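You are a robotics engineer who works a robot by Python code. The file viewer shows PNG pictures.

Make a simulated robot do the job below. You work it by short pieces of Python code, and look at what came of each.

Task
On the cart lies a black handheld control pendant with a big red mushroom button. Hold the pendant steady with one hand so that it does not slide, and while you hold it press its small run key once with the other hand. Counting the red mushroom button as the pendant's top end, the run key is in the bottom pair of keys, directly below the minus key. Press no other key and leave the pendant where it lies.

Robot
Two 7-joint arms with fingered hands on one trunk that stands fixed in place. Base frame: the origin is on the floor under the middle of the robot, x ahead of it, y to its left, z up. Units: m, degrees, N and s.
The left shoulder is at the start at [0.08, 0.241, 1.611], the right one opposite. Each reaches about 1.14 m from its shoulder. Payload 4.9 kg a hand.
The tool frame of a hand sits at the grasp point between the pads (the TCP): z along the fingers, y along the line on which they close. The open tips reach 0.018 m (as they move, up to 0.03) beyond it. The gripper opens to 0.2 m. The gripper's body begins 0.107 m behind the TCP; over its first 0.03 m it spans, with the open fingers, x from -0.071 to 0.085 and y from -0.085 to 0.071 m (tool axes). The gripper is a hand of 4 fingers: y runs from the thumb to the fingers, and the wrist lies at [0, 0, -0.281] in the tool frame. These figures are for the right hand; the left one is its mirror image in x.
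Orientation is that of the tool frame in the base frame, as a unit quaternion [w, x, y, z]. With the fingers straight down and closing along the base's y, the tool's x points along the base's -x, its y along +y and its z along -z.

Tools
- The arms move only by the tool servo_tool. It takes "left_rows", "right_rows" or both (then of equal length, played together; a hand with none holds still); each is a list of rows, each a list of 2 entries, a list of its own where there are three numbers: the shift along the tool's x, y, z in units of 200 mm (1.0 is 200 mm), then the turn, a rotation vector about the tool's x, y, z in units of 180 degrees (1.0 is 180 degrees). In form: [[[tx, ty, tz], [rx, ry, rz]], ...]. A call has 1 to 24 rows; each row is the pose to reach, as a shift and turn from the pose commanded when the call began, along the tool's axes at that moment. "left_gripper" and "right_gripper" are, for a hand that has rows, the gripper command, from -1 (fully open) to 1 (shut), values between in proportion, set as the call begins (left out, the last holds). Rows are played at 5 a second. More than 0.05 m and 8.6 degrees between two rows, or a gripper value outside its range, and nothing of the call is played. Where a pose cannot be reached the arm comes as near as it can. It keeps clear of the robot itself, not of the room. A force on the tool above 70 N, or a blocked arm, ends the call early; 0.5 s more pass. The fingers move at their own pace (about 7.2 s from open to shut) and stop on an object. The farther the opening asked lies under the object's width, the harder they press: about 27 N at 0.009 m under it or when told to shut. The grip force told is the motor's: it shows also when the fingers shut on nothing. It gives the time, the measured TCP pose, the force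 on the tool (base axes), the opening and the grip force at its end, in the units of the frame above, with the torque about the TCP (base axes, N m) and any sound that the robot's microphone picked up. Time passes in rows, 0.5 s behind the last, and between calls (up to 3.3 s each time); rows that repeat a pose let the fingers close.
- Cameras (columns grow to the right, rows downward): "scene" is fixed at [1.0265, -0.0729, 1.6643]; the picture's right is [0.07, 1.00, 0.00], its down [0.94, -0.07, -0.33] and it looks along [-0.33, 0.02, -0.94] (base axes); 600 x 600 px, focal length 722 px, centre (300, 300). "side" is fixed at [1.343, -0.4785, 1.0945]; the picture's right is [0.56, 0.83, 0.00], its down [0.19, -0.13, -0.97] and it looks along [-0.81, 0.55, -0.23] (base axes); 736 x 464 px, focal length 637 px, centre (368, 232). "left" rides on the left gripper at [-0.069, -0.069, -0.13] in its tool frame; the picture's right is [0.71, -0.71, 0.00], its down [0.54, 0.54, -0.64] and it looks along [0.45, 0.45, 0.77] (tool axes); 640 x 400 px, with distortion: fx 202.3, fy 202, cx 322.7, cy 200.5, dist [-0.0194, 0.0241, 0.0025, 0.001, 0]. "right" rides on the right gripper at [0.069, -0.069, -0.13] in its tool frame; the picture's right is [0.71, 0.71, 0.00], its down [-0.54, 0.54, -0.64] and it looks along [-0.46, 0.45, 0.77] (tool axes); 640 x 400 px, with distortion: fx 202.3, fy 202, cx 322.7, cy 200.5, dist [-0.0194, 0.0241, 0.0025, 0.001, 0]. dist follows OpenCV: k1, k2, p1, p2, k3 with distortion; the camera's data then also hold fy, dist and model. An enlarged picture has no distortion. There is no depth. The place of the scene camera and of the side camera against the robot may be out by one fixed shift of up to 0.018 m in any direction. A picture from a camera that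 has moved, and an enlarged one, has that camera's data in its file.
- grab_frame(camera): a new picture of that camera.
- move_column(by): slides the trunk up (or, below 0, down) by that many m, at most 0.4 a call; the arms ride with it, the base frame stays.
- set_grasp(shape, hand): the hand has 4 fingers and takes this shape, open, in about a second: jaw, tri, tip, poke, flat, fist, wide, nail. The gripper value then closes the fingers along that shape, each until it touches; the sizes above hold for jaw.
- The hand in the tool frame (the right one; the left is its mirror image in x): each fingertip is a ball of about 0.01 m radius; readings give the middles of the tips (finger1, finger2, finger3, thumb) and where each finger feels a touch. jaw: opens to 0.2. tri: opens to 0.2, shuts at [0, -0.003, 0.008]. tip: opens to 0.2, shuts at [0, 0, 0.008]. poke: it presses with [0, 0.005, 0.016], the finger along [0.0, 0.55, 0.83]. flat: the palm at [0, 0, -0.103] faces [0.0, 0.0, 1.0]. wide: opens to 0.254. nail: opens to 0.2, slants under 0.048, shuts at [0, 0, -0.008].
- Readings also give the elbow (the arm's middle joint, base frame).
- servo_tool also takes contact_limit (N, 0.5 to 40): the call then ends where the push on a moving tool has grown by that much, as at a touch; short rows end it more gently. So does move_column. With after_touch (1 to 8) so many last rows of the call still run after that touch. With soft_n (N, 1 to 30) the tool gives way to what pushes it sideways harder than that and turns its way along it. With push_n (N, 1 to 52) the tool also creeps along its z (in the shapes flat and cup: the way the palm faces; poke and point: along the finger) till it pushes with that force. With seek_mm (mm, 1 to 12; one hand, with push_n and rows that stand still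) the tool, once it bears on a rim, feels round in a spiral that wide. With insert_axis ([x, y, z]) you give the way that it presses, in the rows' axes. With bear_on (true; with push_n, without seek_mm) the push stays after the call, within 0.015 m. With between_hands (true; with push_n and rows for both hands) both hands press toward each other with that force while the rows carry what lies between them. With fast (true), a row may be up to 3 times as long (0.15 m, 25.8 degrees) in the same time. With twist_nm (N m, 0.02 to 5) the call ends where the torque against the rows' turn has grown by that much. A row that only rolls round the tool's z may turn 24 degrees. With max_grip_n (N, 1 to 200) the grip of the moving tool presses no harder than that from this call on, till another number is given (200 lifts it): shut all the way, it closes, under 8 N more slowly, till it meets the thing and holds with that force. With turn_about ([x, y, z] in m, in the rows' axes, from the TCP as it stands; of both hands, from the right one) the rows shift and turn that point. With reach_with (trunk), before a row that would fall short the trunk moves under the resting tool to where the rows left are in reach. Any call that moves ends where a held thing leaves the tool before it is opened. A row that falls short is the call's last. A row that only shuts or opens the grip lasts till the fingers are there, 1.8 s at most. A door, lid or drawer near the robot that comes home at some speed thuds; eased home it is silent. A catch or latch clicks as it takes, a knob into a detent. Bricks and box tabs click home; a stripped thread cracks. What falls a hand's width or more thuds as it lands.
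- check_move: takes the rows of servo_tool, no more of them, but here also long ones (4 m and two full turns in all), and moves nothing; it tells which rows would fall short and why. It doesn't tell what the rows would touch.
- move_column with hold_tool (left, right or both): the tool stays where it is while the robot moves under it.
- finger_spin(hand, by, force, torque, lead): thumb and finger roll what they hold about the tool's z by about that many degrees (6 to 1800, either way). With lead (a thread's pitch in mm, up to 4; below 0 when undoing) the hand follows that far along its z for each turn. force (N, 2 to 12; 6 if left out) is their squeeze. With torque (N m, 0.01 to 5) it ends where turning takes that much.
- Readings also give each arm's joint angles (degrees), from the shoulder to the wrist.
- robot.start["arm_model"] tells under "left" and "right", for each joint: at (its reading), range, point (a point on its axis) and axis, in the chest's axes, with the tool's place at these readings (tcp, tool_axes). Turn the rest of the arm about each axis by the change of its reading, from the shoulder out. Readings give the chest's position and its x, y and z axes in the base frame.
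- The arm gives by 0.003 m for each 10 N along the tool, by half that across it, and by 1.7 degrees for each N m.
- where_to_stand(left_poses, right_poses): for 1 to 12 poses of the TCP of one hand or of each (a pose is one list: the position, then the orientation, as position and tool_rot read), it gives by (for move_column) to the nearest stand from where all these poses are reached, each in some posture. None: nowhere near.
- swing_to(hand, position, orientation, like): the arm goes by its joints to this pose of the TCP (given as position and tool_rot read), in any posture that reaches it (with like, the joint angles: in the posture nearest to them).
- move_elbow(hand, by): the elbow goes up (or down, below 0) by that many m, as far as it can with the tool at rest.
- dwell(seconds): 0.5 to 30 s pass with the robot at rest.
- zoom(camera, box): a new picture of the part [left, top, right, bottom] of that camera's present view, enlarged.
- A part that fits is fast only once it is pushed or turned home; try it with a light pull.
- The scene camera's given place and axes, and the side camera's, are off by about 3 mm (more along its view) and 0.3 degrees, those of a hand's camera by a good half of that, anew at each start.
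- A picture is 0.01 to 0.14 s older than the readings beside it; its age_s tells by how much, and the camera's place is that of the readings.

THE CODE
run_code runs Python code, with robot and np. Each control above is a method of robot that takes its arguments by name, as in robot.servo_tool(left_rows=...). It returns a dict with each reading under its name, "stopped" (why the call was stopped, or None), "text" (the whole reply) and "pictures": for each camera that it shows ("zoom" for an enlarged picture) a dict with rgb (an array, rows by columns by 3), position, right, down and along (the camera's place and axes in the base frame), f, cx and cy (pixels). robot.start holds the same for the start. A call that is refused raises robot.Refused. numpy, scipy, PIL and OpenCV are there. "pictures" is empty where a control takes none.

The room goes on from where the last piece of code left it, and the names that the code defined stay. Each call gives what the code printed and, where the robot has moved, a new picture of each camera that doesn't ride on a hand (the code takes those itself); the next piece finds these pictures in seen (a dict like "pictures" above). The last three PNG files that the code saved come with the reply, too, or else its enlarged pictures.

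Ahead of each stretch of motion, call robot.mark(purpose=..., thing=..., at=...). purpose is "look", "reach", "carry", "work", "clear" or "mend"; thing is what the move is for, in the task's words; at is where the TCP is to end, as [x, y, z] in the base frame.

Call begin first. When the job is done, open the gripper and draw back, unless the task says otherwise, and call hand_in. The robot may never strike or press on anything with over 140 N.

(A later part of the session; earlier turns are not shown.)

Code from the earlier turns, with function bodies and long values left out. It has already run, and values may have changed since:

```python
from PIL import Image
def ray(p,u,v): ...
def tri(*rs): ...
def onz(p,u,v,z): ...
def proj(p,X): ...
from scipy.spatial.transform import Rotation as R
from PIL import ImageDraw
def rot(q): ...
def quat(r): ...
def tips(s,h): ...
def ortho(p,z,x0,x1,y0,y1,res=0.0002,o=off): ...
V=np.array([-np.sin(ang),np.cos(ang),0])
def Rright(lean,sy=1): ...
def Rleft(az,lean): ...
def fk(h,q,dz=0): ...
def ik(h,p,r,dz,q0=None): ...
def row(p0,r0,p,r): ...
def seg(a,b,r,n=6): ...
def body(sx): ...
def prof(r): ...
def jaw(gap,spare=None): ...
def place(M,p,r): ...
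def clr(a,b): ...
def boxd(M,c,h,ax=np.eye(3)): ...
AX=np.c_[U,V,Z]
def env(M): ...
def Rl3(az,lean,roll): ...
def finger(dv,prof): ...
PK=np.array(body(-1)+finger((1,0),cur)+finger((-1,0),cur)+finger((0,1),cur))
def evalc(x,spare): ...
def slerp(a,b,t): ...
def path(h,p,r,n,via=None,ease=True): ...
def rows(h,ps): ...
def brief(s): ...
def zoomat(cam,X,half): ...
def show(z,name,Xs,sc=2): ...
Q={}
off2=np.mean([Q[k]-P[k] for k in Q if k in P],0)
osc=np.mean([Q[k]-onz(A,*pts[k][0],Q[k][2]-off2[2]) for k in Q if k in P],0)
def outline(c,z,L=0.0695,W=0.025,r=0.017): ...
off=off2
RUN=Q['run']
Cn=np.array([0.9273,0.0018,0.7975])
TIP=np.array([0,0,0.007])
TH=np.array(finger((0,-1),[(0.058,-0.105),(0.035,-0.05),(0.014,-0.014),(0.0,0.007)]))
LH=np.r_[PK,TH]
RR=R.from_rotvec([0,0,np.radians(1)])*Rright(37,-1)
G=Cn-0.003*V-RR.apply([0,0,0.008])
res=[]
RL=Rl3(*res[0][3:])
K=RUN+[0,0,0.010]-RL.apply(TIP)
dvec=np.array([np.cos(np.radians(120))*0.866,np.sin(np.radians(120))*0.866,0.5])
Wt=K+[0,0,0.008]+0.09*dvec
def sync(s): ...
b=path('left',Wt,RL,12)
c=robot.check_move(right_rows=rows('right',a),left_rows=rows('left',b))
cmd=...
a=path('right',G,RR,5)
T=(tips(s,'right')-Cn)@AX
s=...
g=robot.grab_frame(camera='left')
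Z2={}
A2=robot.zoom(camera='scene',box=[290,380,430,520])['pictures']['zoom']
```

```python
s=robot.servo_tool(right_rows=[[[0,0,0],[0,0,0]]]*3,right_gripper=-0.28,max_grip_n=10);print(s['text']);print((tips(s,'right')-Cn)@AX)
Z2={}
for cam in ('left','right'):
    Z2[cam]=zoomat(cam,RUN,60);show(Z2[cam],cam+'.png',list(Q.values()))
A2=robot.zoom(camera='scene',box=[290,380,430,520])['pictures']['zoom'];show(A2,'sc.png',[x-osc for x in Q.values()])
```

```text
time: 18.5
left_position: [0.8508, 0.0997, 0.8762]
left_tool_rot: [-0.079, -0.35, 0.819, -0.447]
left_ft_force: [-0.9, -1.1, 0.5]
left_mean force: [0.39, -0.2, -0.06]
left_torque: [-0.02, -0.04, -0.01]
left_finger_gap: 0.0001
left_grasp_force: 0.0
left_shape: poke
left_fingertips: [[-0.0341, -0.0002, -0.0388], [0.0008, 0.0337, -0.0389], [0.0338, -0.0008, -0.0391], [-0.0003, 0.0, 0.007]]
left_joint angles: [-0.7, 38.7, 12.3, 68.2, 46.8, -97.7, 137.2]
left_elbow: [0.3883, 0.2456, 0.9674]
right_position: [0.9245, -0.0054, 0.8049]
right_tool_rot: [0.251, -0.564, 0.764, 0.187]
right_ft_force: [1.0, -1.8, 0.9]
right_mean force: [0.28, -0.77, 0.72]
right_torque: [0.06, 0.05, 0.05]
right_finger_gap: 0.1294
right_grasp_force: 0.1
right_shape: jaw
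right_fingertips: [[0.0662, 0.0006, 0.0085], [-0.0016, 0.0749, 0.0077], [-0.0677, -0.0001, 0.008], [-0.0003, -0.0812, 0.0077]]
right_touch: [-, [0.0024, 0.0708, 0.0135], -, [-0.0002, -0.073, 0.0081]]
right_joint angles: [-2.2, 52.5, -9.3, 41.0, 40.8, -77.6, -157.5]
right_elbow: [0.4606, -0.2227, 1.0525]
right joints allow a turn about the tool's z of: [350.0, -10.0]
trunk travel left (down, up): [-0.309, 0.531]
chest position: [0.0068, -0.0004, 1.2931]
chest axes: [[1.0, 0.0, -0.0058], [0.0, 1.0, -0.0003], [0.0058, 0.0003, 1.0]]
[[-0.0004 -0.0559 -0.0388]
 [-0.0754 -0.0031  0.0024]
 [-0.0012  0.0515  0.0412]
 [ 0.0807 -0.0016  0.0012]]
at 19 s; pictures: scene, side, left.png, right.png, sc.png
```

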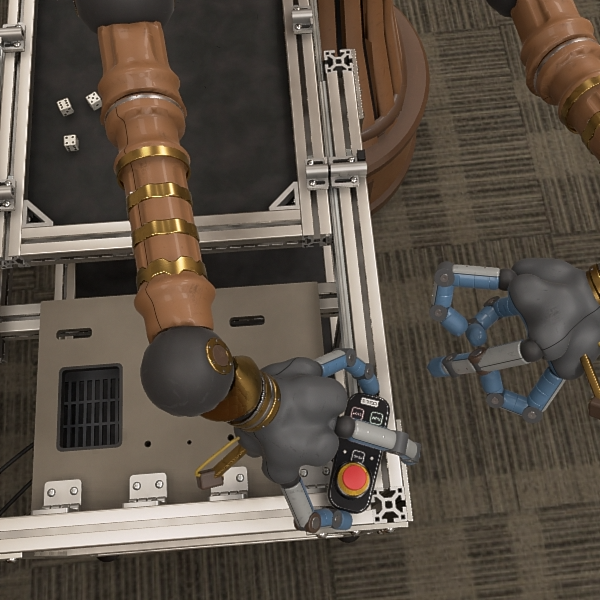

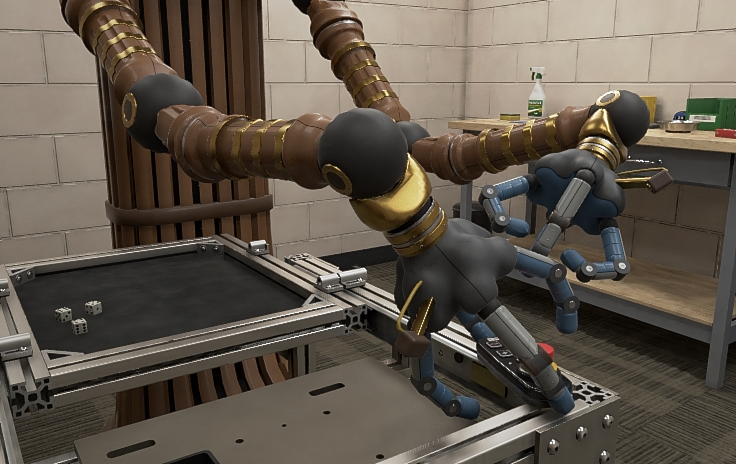

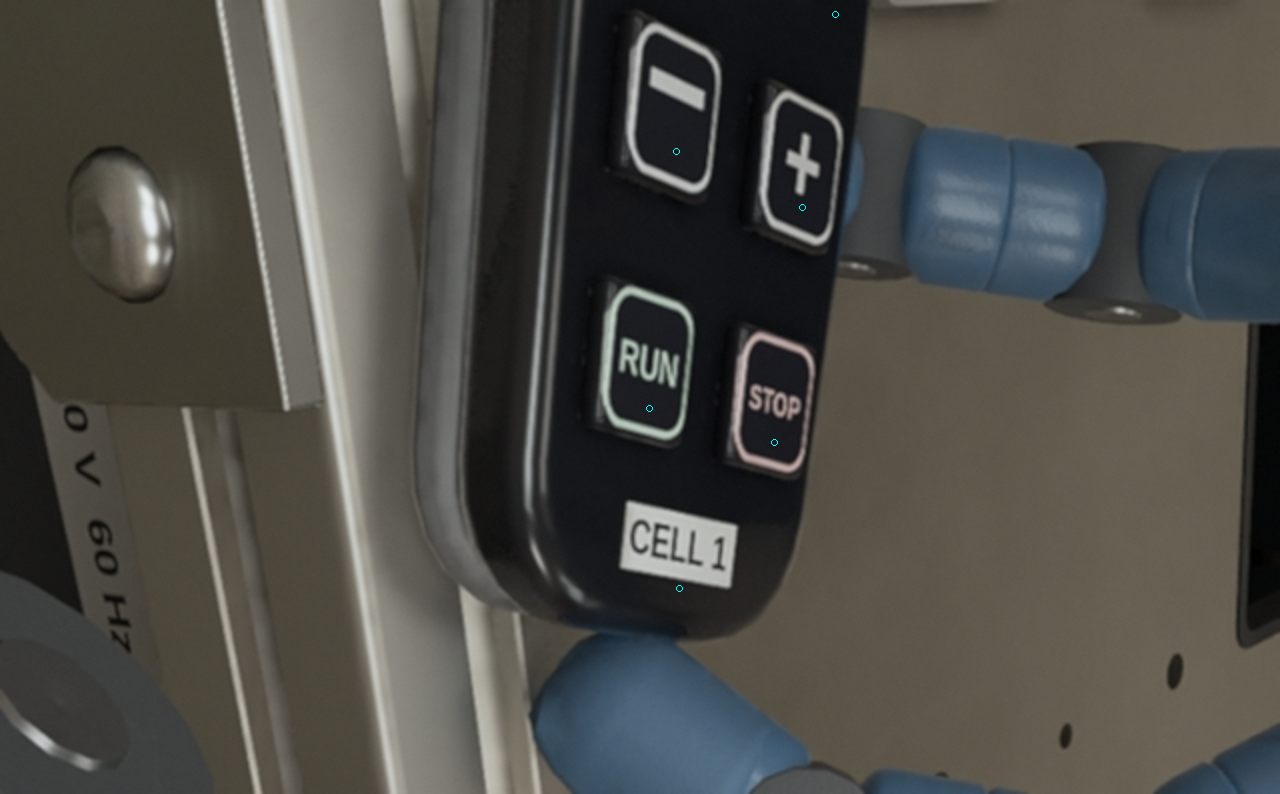

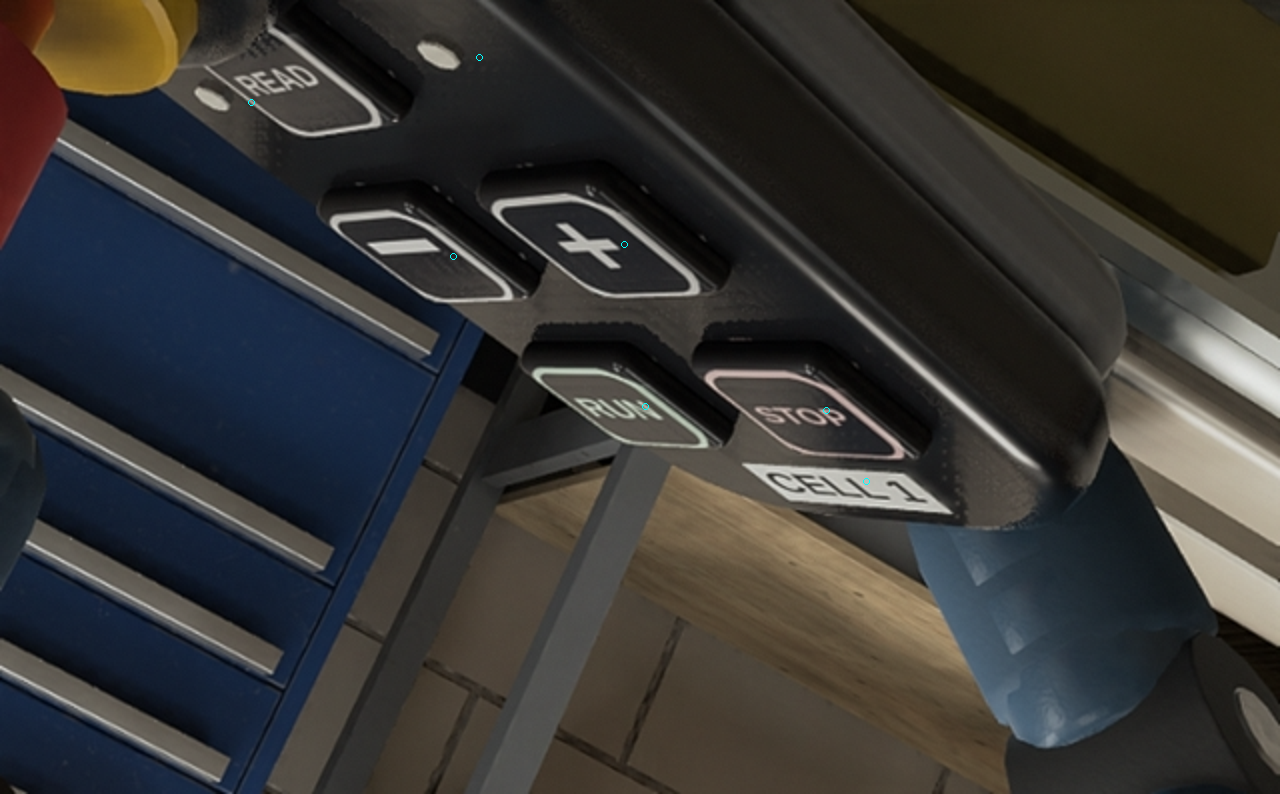

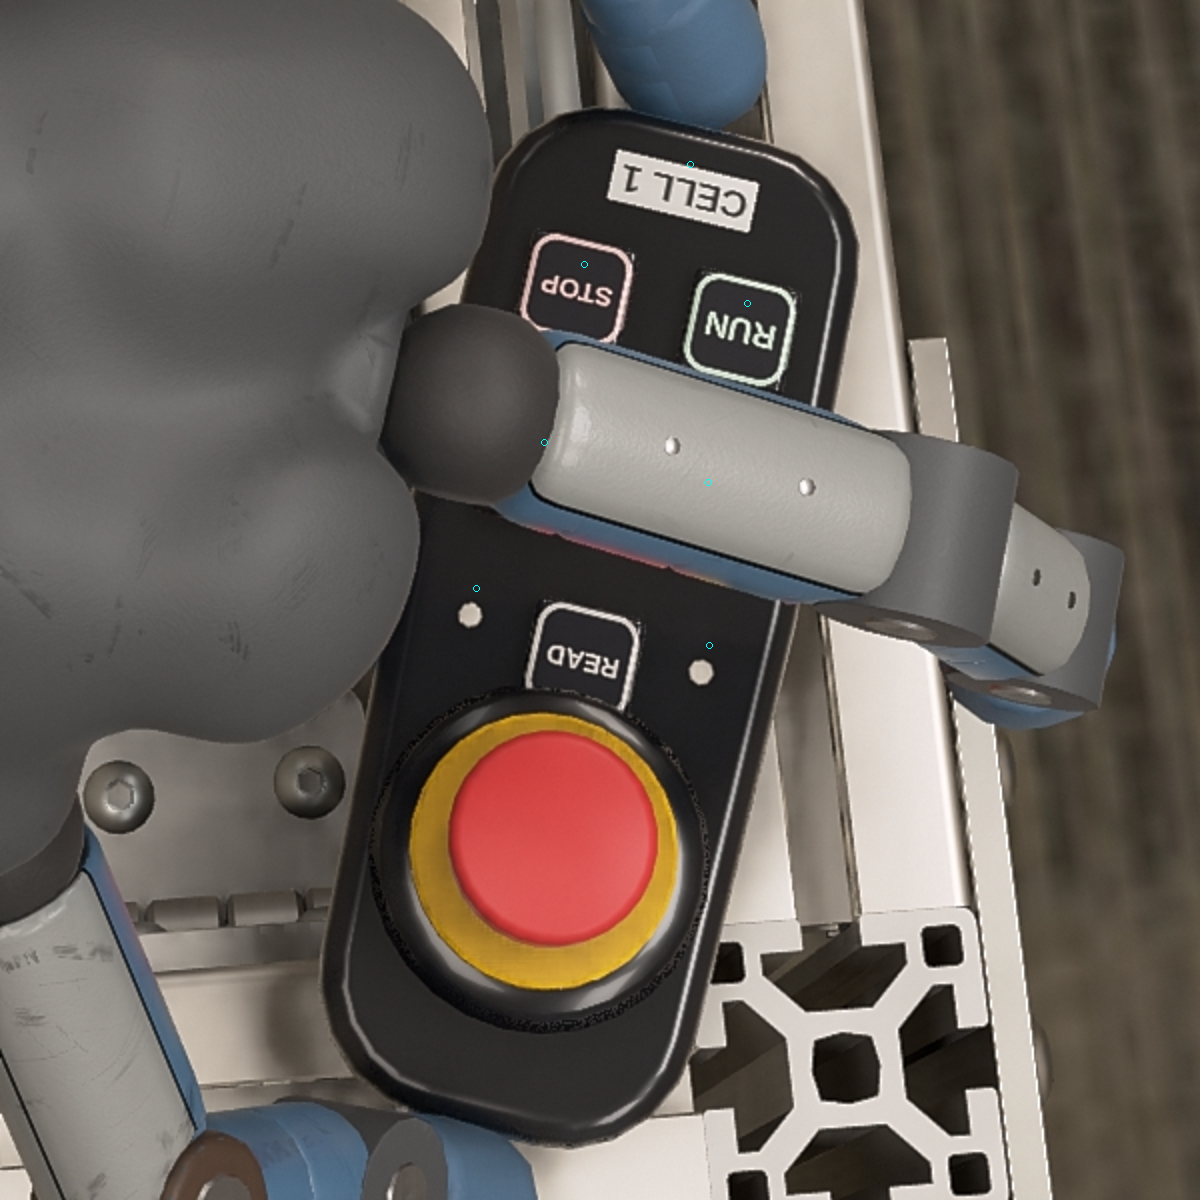

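```python
sync(s)
p0=cmd['right'][0].copy()
a=path('right',p0+[0,0,-0.002],cmd['right'][1],2);a+= [a[-1]]*3
s=robot.servo_tool(right_rows=rows('right',a));print('\n'.join(l for l in s['text'].split('\n') if not l.startswith('left')));print((tips(s,'right')-Cn)@AX)
T=tips(s,'right')
show(zoomat('right',T[3],60),'right.png',[T[3]])
show(zoomat('left',T[1],60),'left.png',[T[1]])
show(zoomat('side',T[3],62),'side.png',[T[3]-off])
```

```text
time: 20.0
right_position: [0.9245, -0.0059, 0.8048]
right_tool_rot: [0.252, -0.564, 0.764, 0.187]
right_ft_force: [0.8, -1.1, 4.3]
right_mean force: [0.63, -0.59, 3.95]
right_torque: [0.07, 0.12, -0.05]
right_finger_gap: 0.1299
right_grasp_force: 0.1
right_shape: jaw
right_fingertips: [[0.0662, 0.0006, 0.0085], [-0.0016, 0.0749, 0.0077], [-0.0677, -0.0001, 0.008], [0.0001, -0.0794, 0.0081]]
right_touch: [-, [0.0017, 0.0724, 0.0151], -, [-0.0005, -0.0731, 0.0087]]
right_joint angles: [-2.2, 52.6, -9.2, 40.7, 40.9, -77.5, -157.7]
right_elbow: [0.4603, -0.2219, 1.054]
right joints allow a turn about the tool's z of: [350.0, -10.0]
trunk travel left (down, up): [-0.309, 0.531]
chest position: [0.0071, 0.0006, 1.2933]
chest axes: [[1.0, -0.0001, -0.0055], [0.0001, 1.0, -0.0003], [0.0055, 0.0003, 1.0]]
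[[-0.0002 -0.0563 -0.039 ]
 [-0.0753 -0.0035  0.0022]
 [-0.0011  0.0509  0.0412]
 [ 0.079  -0.0022  0.0006]]
at 20 s; pictures: scene, side, right.png, left.png, side.png
```

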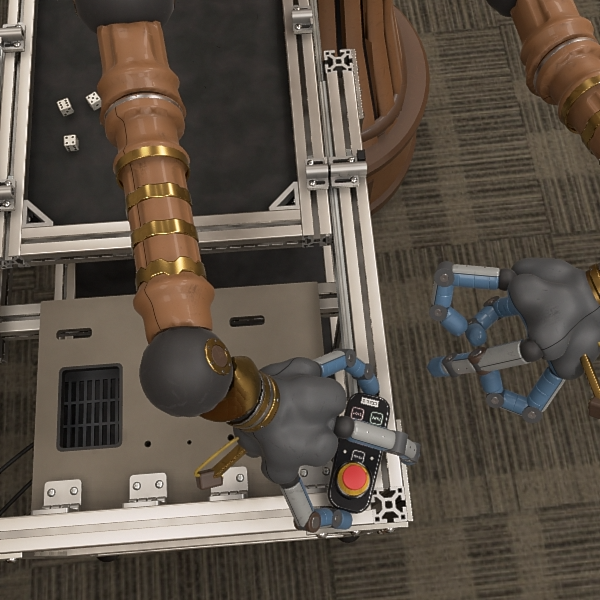

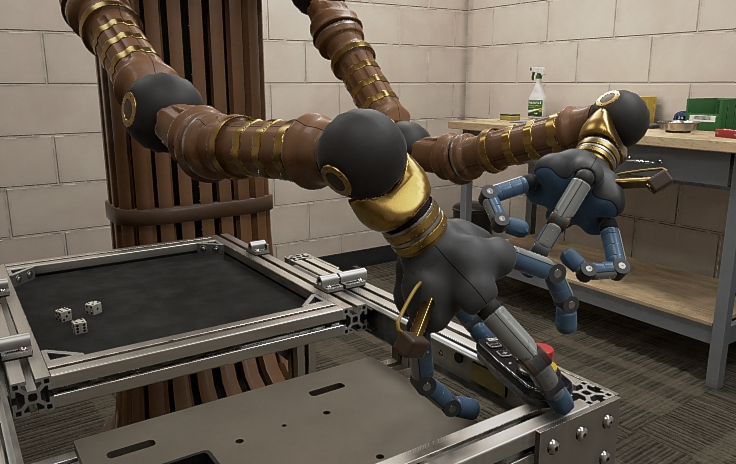

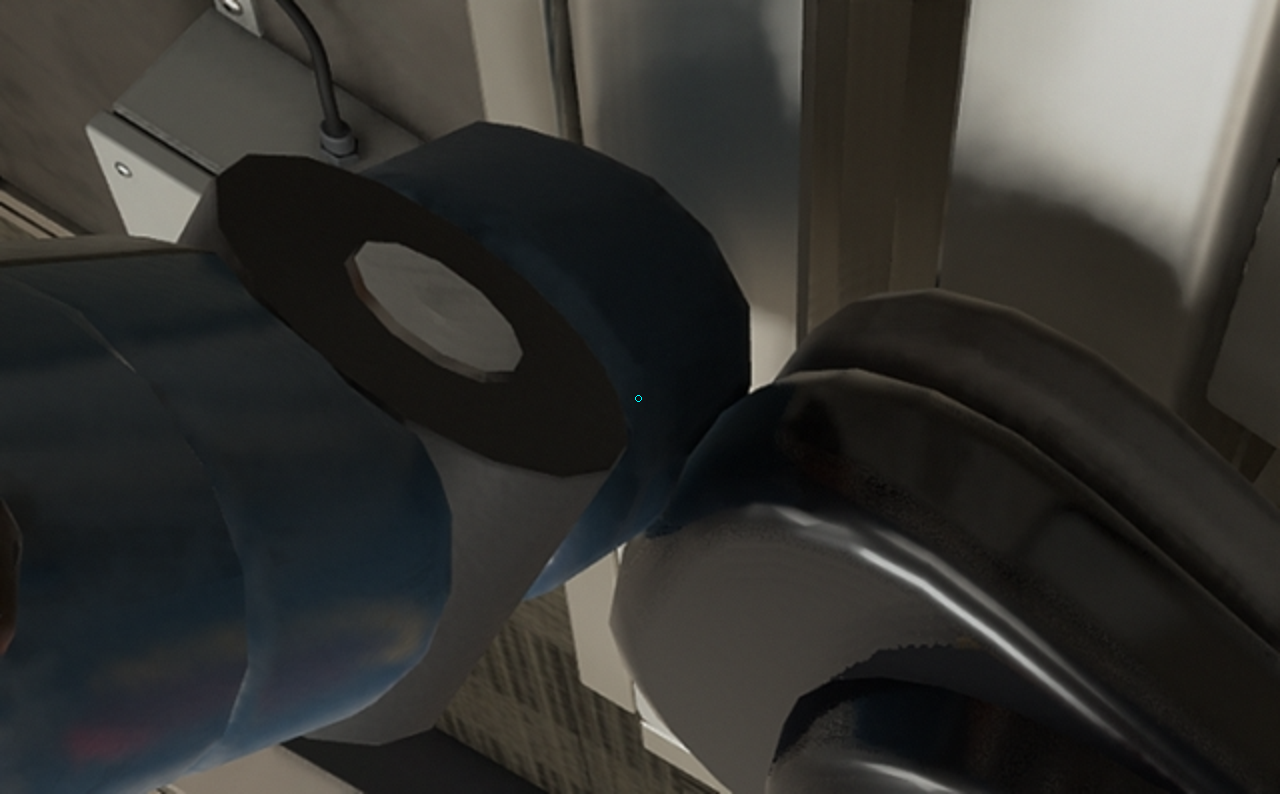

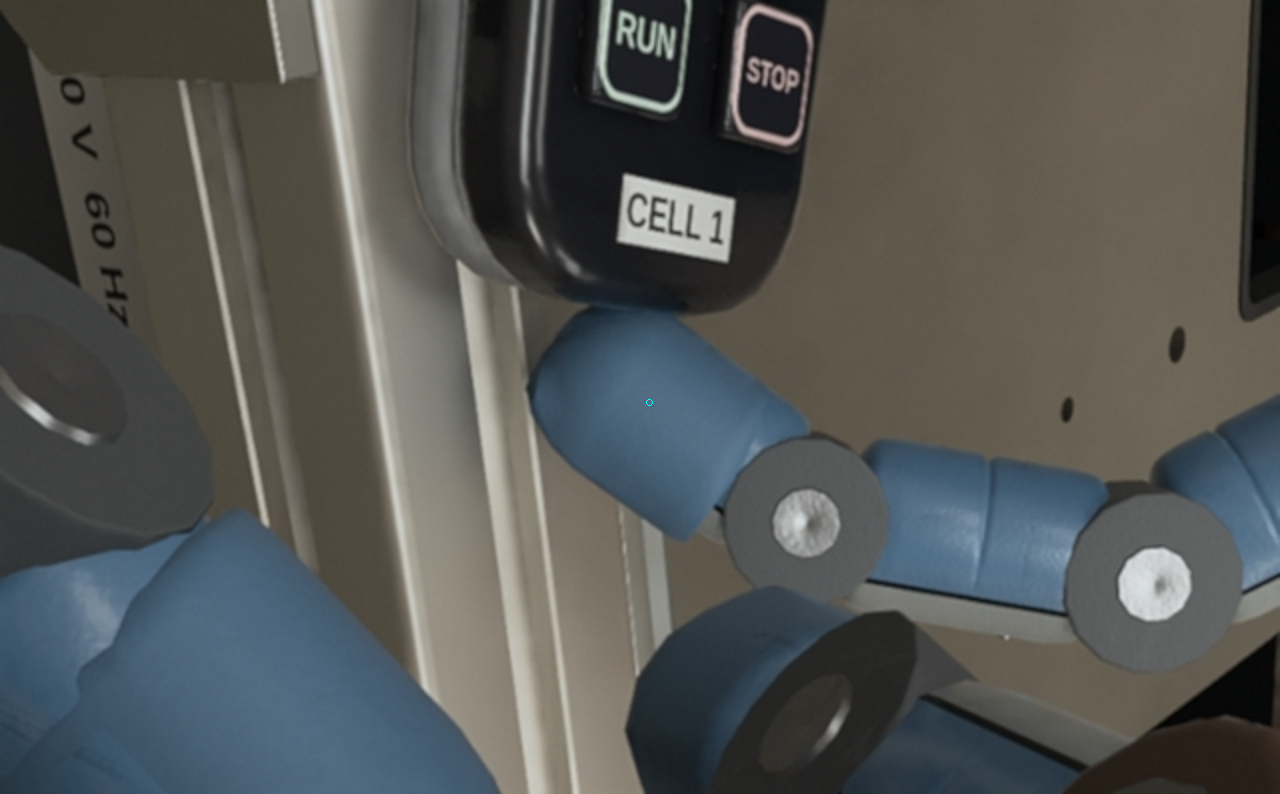

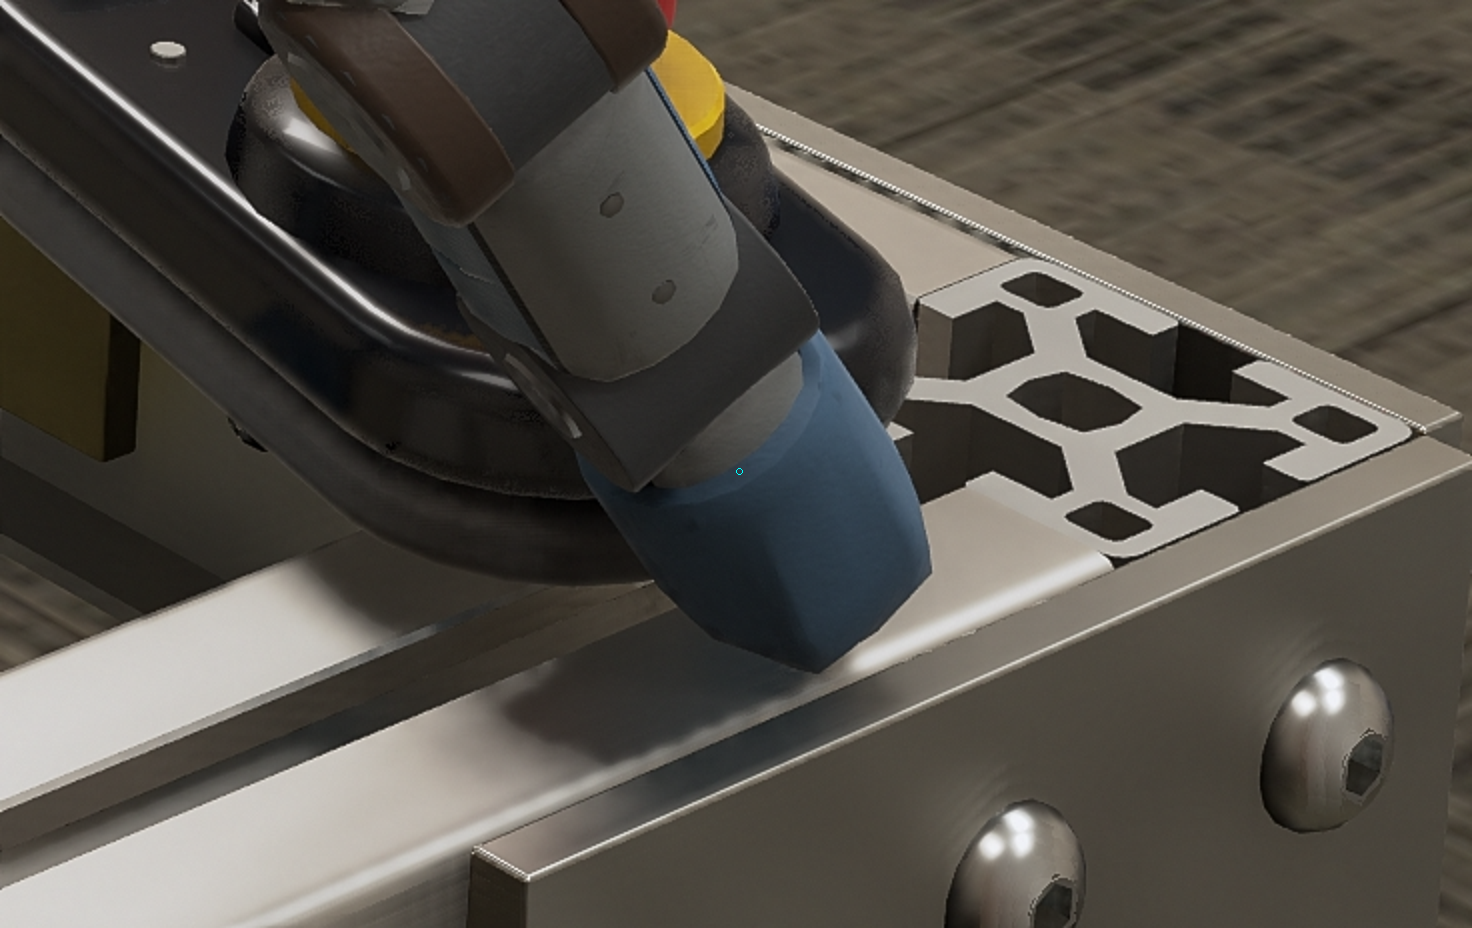

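```python
def circ(z,X,lab):
    im=Image.fromarray(z['rgb']);d=ImageDraw.Draw(im);uu,vv=proj(z,X)
    w=X-z['position'];w/=np.linalg.norm(w);e1=np.cross(w,[0,0.1,1]);e1/=np.linalg.norm(e1);e2=np.cross(w,e1)
    d.line([tuple(proj(z,X+0.01*(np.cos(t)*e1+np.sin(t)*e2))) for t in np.linspace(0,2*np.pi,40)],fill='red');d.text((5,5),f'{lab} {uu:.0f} {vv:.0f}',fill='yellow');return im
TL=tips(s,'left');tl=[];ZT={}
for cam,X,lab in (('side',T[3],'thumb'),('side',T[0],'low'),('side',T[2],'up'),('scene',T[3],'thumb'),('scene',T[1],'f2'),('scene',TL[3],'Lthumb'),('left',T[1],'f2'),('right',T[0],'low'),('left',TL[3],'Lthumb')):
    z=zoomat(cam,X,55);ZT[cam,lab]=z;o={'scene':osc,'side':2*off2-osc}.get(cam,0);tl.append(circ(z,X-o,cam+' '+lab))
M=Image.new('RGB',(736*3,464+600+400))
for i,t in enumerate(tl):M.paste(t,(i%3*736,(0,464,1064)[i//3]))
M.resize((1656,1098)).save('m.png')
```

```text
at 20 s; pictures: m.png
```

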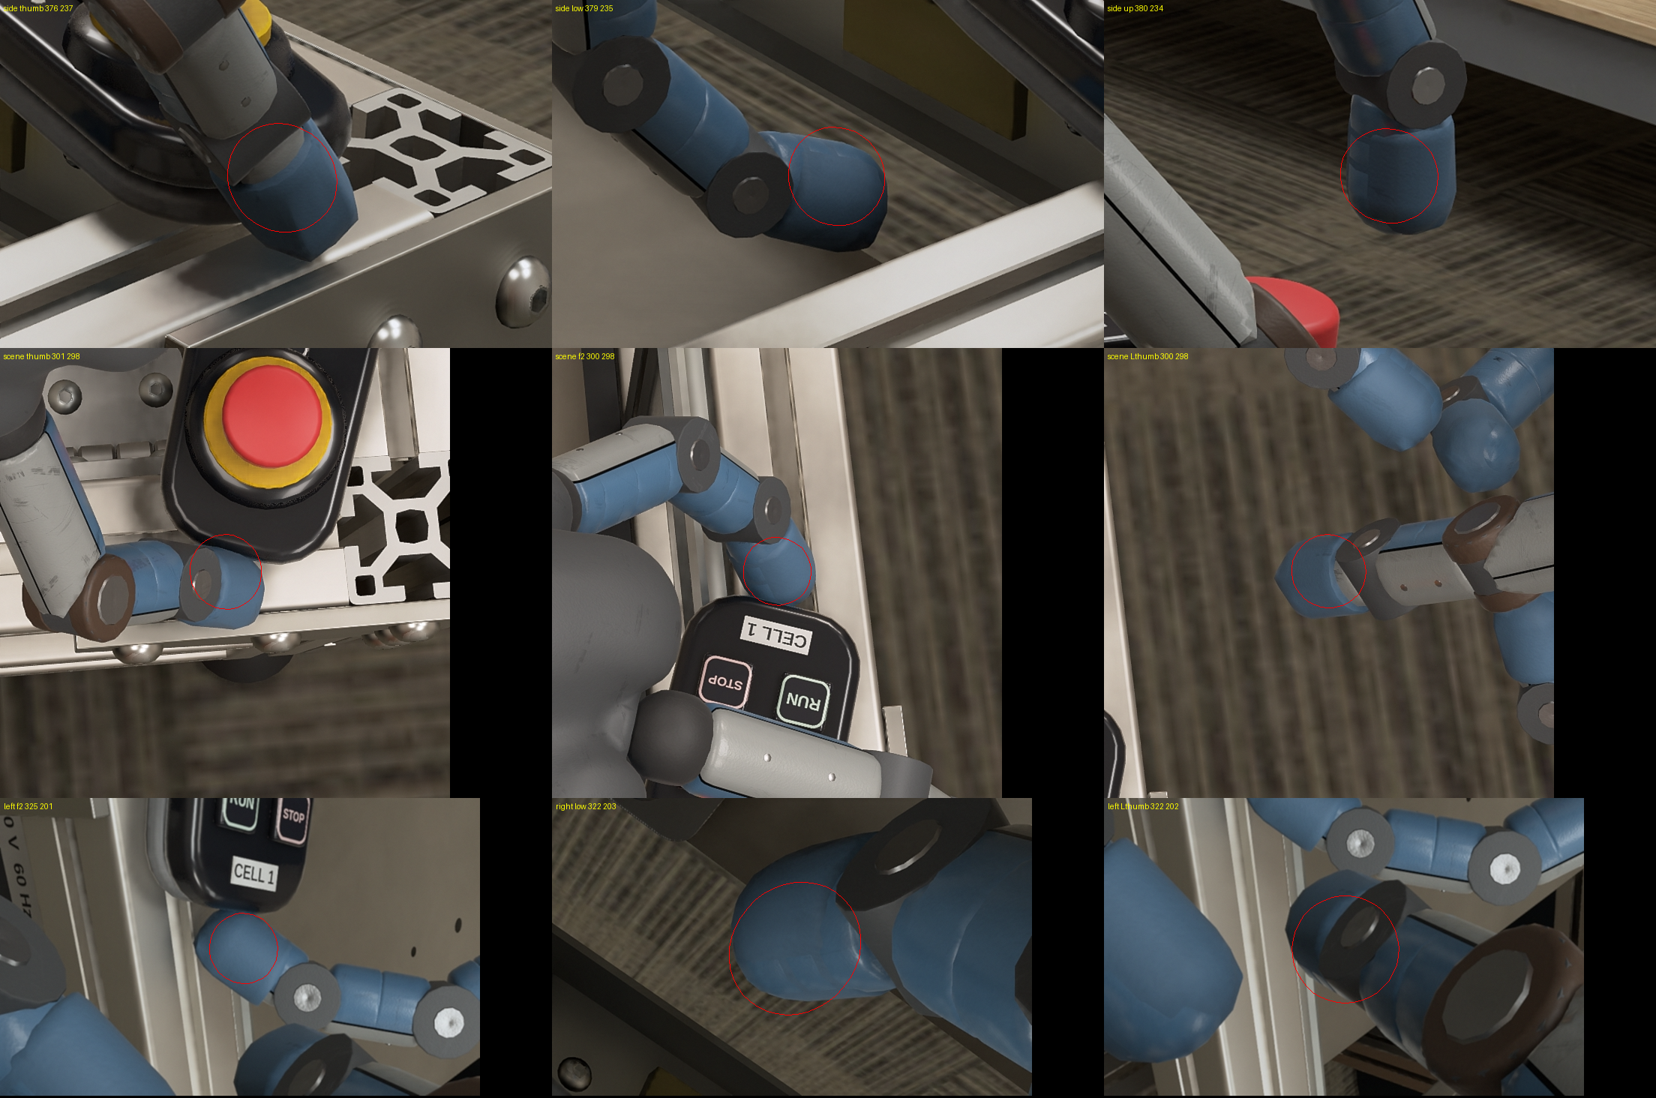

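```python
sync(s)
a=[(cmd['right'][0]+[0,0,0.0008],cmd['right'][1])]*5
s=robot.servo_tool(right_rows=rows('right',a),right_gripper=-0.195,max_grip_n=10);print('\n'.join(l for l in s['text'].split('\n') if not l.startswith('left')));print((tips(s,'right')-Cn)@AX)
for cam in ('left','right'):show(robot.grab_frame(camera=cam)['pictures'][cam],cam+'.png',list(Q.values()))
A2=robot.zoom(camera='scene',box=[290,380,430,520])['pictures']['zoom'];show(A2,'sc.png',[x-osc for x in Q.values()])
```

```text
time: 21.7
right_position: [0.9247, -0.0056, 0.8036]
right_tool_rot: [0.252, -0.564, 0.764, 0.187]
right_ft_force: [0.2, 0.1, 2.9]
right_mean force: [0.23, -0.84, 2.49]
right_torque: [0.05, 0.13, 0.03]
right_finger_gap: 0.1199
right_grasp_force: 6.9
right_shape: jaw
right_fingertips: [[0.0502, -0.0001, 0.0059], [-0.0016, 0.0749, 0.0077], [-0.0509, 0.0006, 0.0056], [0.0006, -0.0775, 0.0073]]
right_touch: [-, [0.0004, 0.0699, 0.0108], -, [-0.0002, -0.0719, 0.0085]]
right_joint angles: [-2.2, 52.5, -9.2, 40.8, 40.8, -77.5, -157.6]
right_elbow: [0.461, -0.2186, 1.0555]
right joints allow a turn about the tool's z of: [350.0, -10.0]
trunk travel left (down, up): [-0.309, 0.531]
chest position: [0.0073, 0.0007, 1.2933]
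chest axes: [[1.0, 0.0, -0.0056], [0.0, 1.0, -0.0003], [0.0056, 0.0003, 1.0]]
[[ 0.0004 -0.0446 -0.0285]
 [-0.0752 -0.0031  0.001 ]
 [-0.0014  0.0364  0.0319]
 [ 0.0772 -0.0028 -0.0002]]
at 22 s; pictures: scene, side, left.png, right.png, sc.png
```

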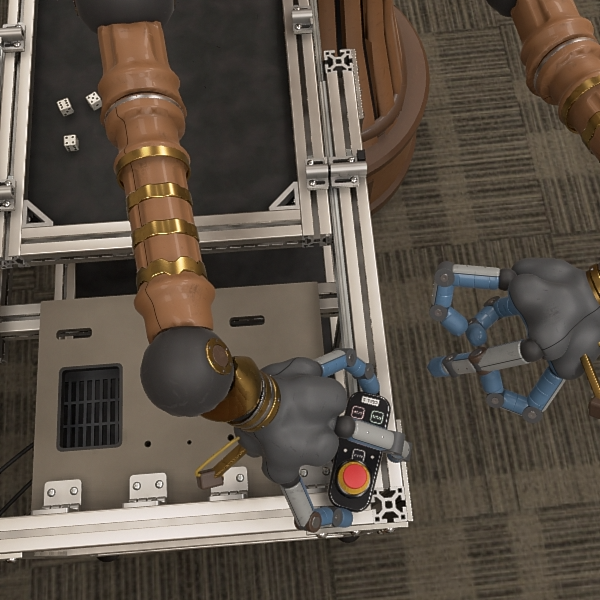

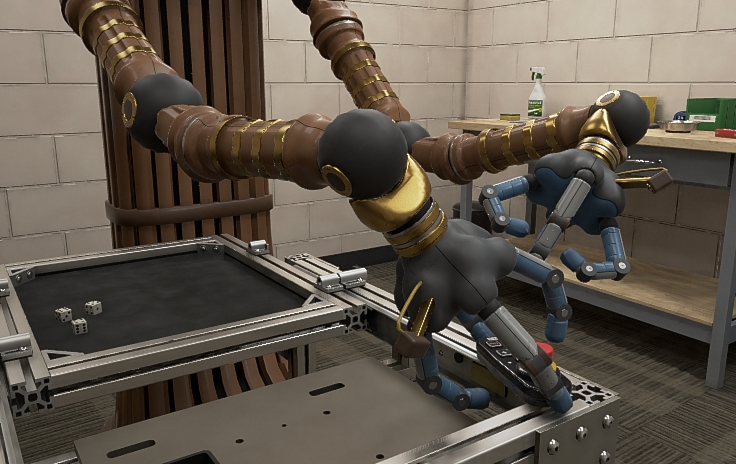

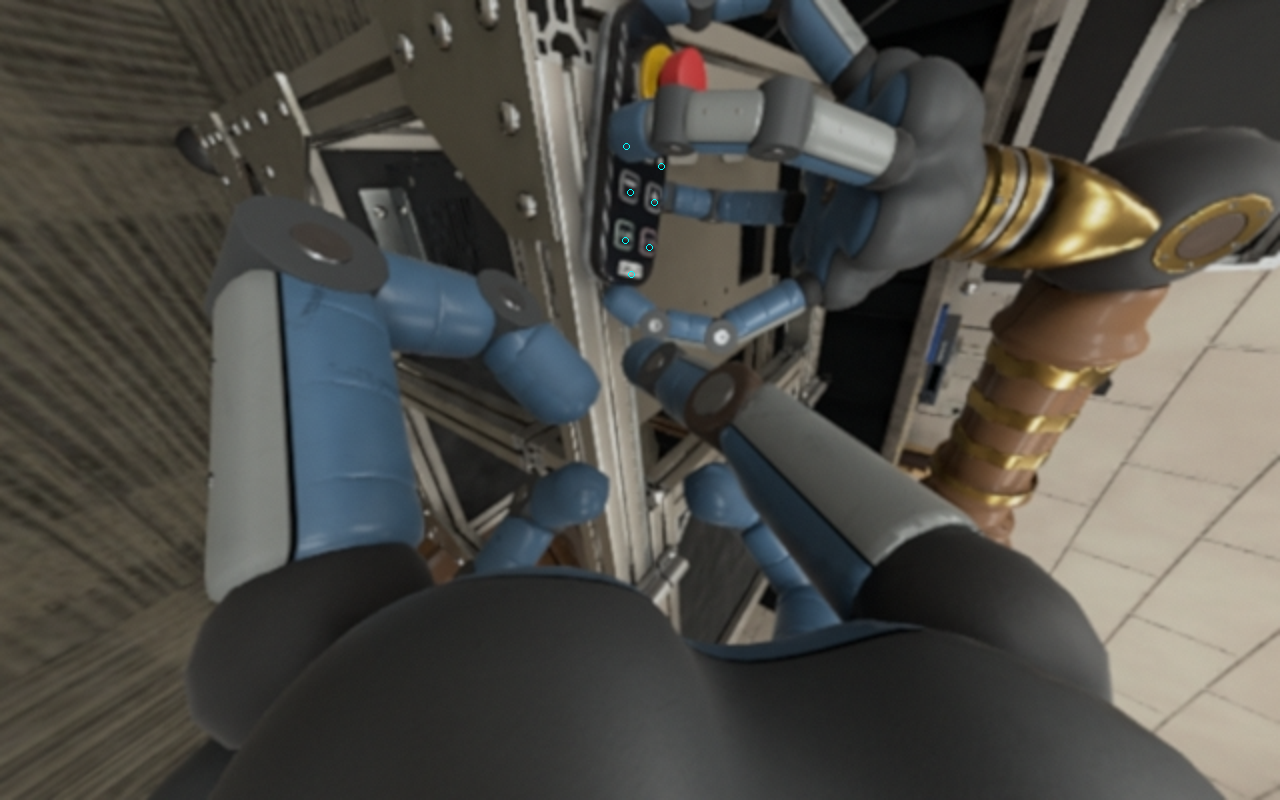

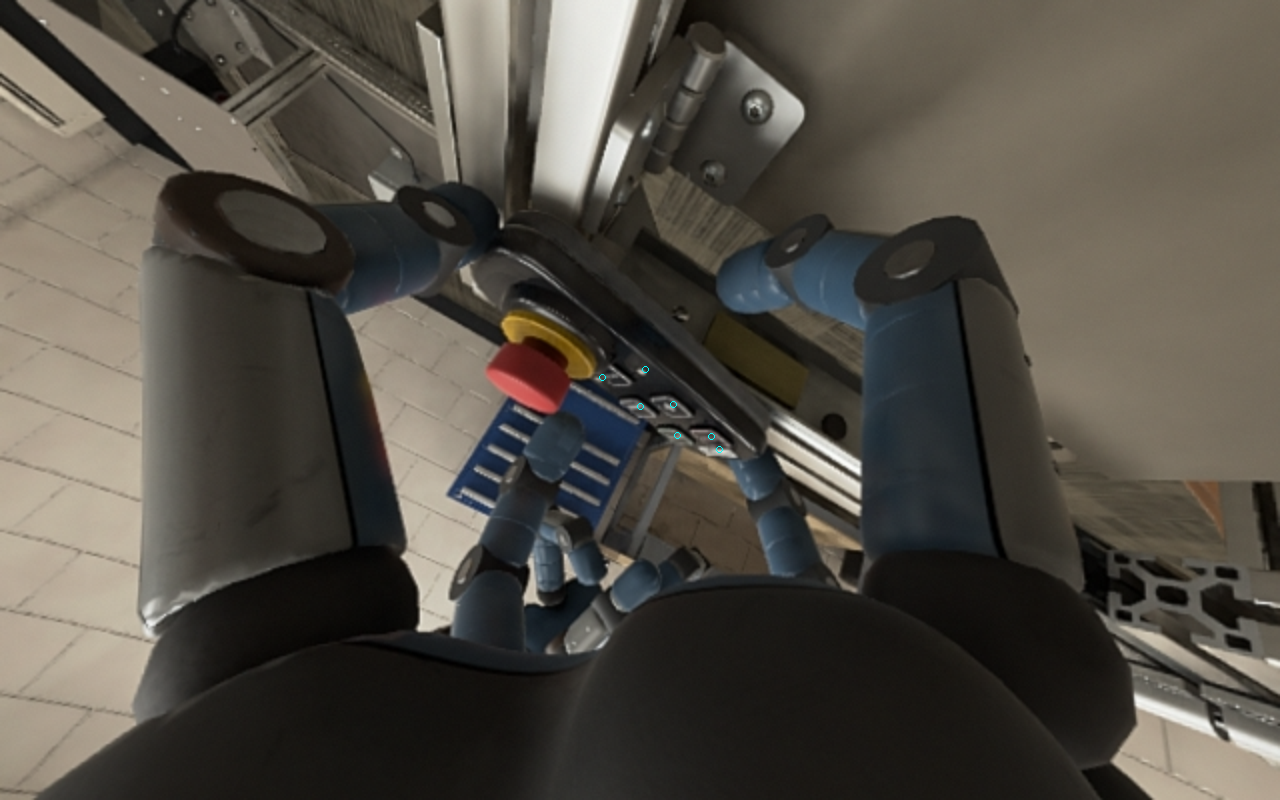

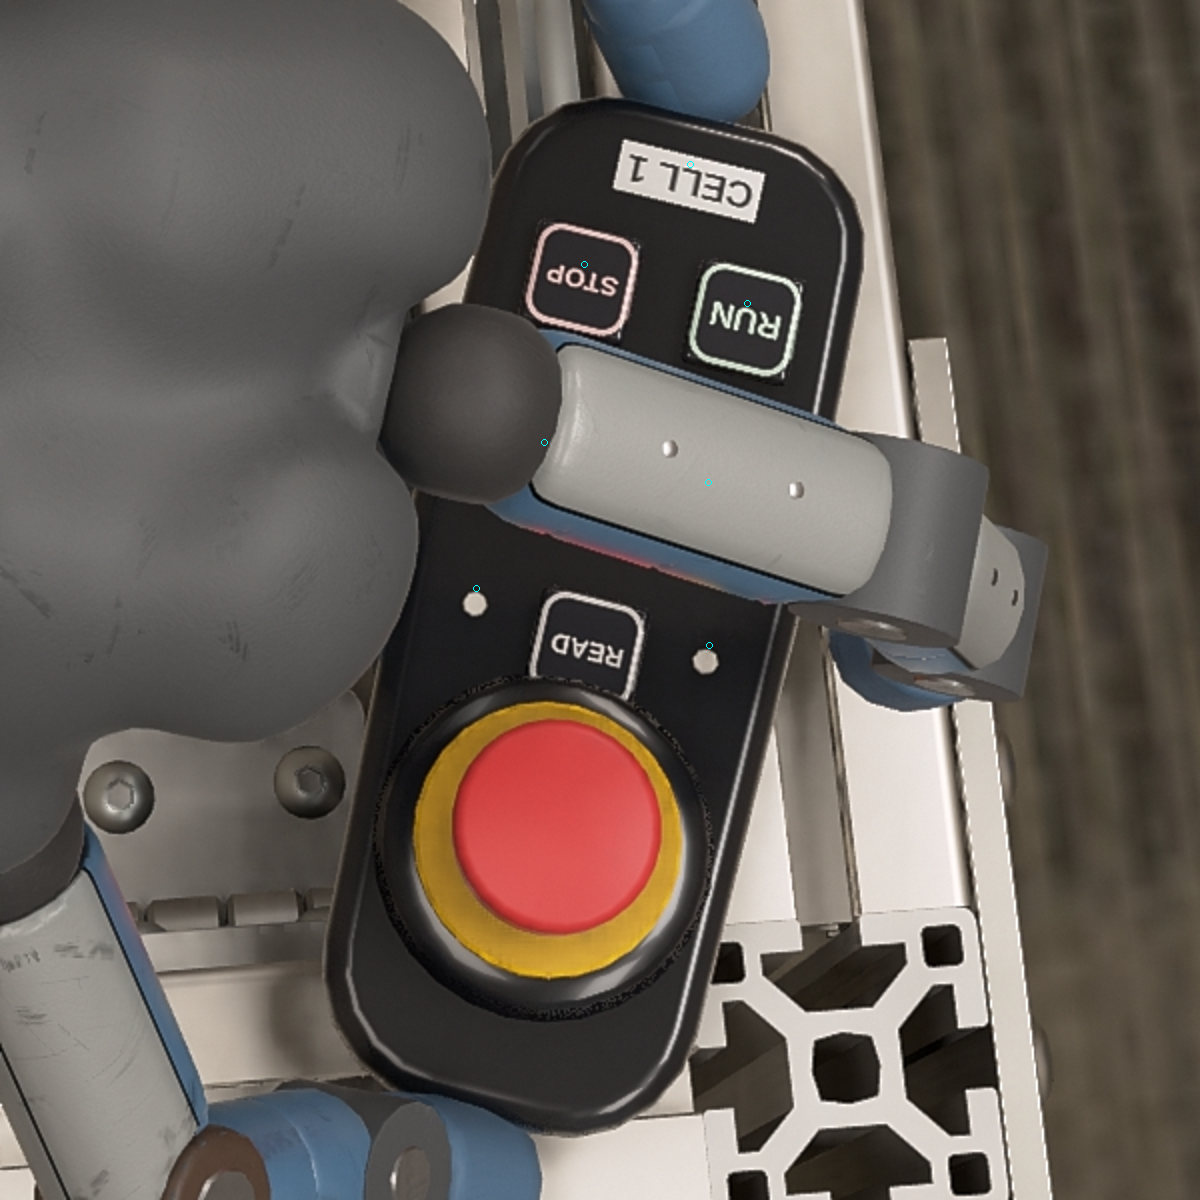

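```python
RUN=onz(A2,745.5/2,320/2,0.8072-osc[2])+osc;print(RUN)
pR,rR=np.array(s['right_position']),rot(s['right_tool_rot'])
sp=[(0.058,-0.105),(0.081,-0.05),(0.072,-0.009),(0.053,0.008)]
RHm=place(np.array(body(1)+finger((1,0),sp)+finger((-1,0),sp)+finger((0,1),[(0.058,-0.105),(0.090,-0.055),(0.088,-0.014),(0.078,0.009)])+finger((0,-1),[(0.058,-0.105),(0.097,-0.058),(0.084,-0.017),(0.081,0.008)])),pR,rR)
cur=[(0.058,-0.105),(0.089,-0.054),(0.058,-0.026),(0.033,-0.036)]
PK=np.array(body(-1)+finger((1,0),cur)+finger((-1,0),cur)+finger((0,1),cur))
TH=np.array(finger((0,-1),[(0.058,-0.105),(0.036,-0.05),(0.016,-0.013),(0.002,0.008)]));LH=np.r_[PK,TH];TIP=np.array([0,-0.002,0.008])
aim=RUN+0.0015*V+[0,0,0.011]
res=[]
for az in range(85,125,3):
    for lean in range(40,60,2):
        for roll in range(-42,0,3):
            if az-roll>150: continue
            l=Rl3(az,lean,roll);p=aim-l.apply(TIP)-[0,0,0.003]
            al=place(LH,p,l);c=min(clr(al,RHm),clr(al+[0,0,0.012,0],RHm));e=env(place(PK,p,l))
            if e>0.009: res.append((round(c,4),round(e,4),round(np.degrees(np.arccos(-l.apply([0,0.553,0.833])[2]))),az,lean,roll))
res.sort(reverse=True)
for x in res[:5]:print(*x)
print()
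for x in [x for x in res if x[2]<=24][:5]:print(*x)
print([x for x in res if x[3:]==(103,54,-33)])
# overlay the model on the real picture
z=robot.zoom(camera='scene',box=[290,240,590,540])['pictures']['zoom']
im=Image.fromarray(z['rgb']).resize((1200,1200));d=ImageDraw.Draw(im)
for m in np.r_[RHm[39:],place(LH[39:],np.array(s['left_position']),rot(s['left_tool_rot']))]:
    if m[3] in (0.0135,0.0105):
        u,v=2*proj(z,m[:3]-osc);r_=2*z['f']*m[3]/((m[:3]-osc-z['position'])@z['along']);d.ellipse([u-r_,v-r_,u+r_,v+r_],outline='red')
im.save('m.png')
```

```text
[0.8938 0.0251 0.8072]
0.0166 0.0123 31 100 58 -27
0.0162 0.0135 29 100 56 -27
0.0156 0.0112 32 100 58 -30
0.0155 0.0133 30 100 58 -24
0.0154 0.0145 28 100 56 -24

0.0143 0.017 24 100 52 -24
0.0134 0.0183 23 100 50 -24
0.0128 0.018 23 100 52 -21
0.0128 0.0175 24 100 50 -27
0.0125 0.0193 21 100 50 -21
[(np.float64(0.0145), np.float64(0.0108), 30, 103, 54, -33)]
at 22 s; pictures: m.png
```

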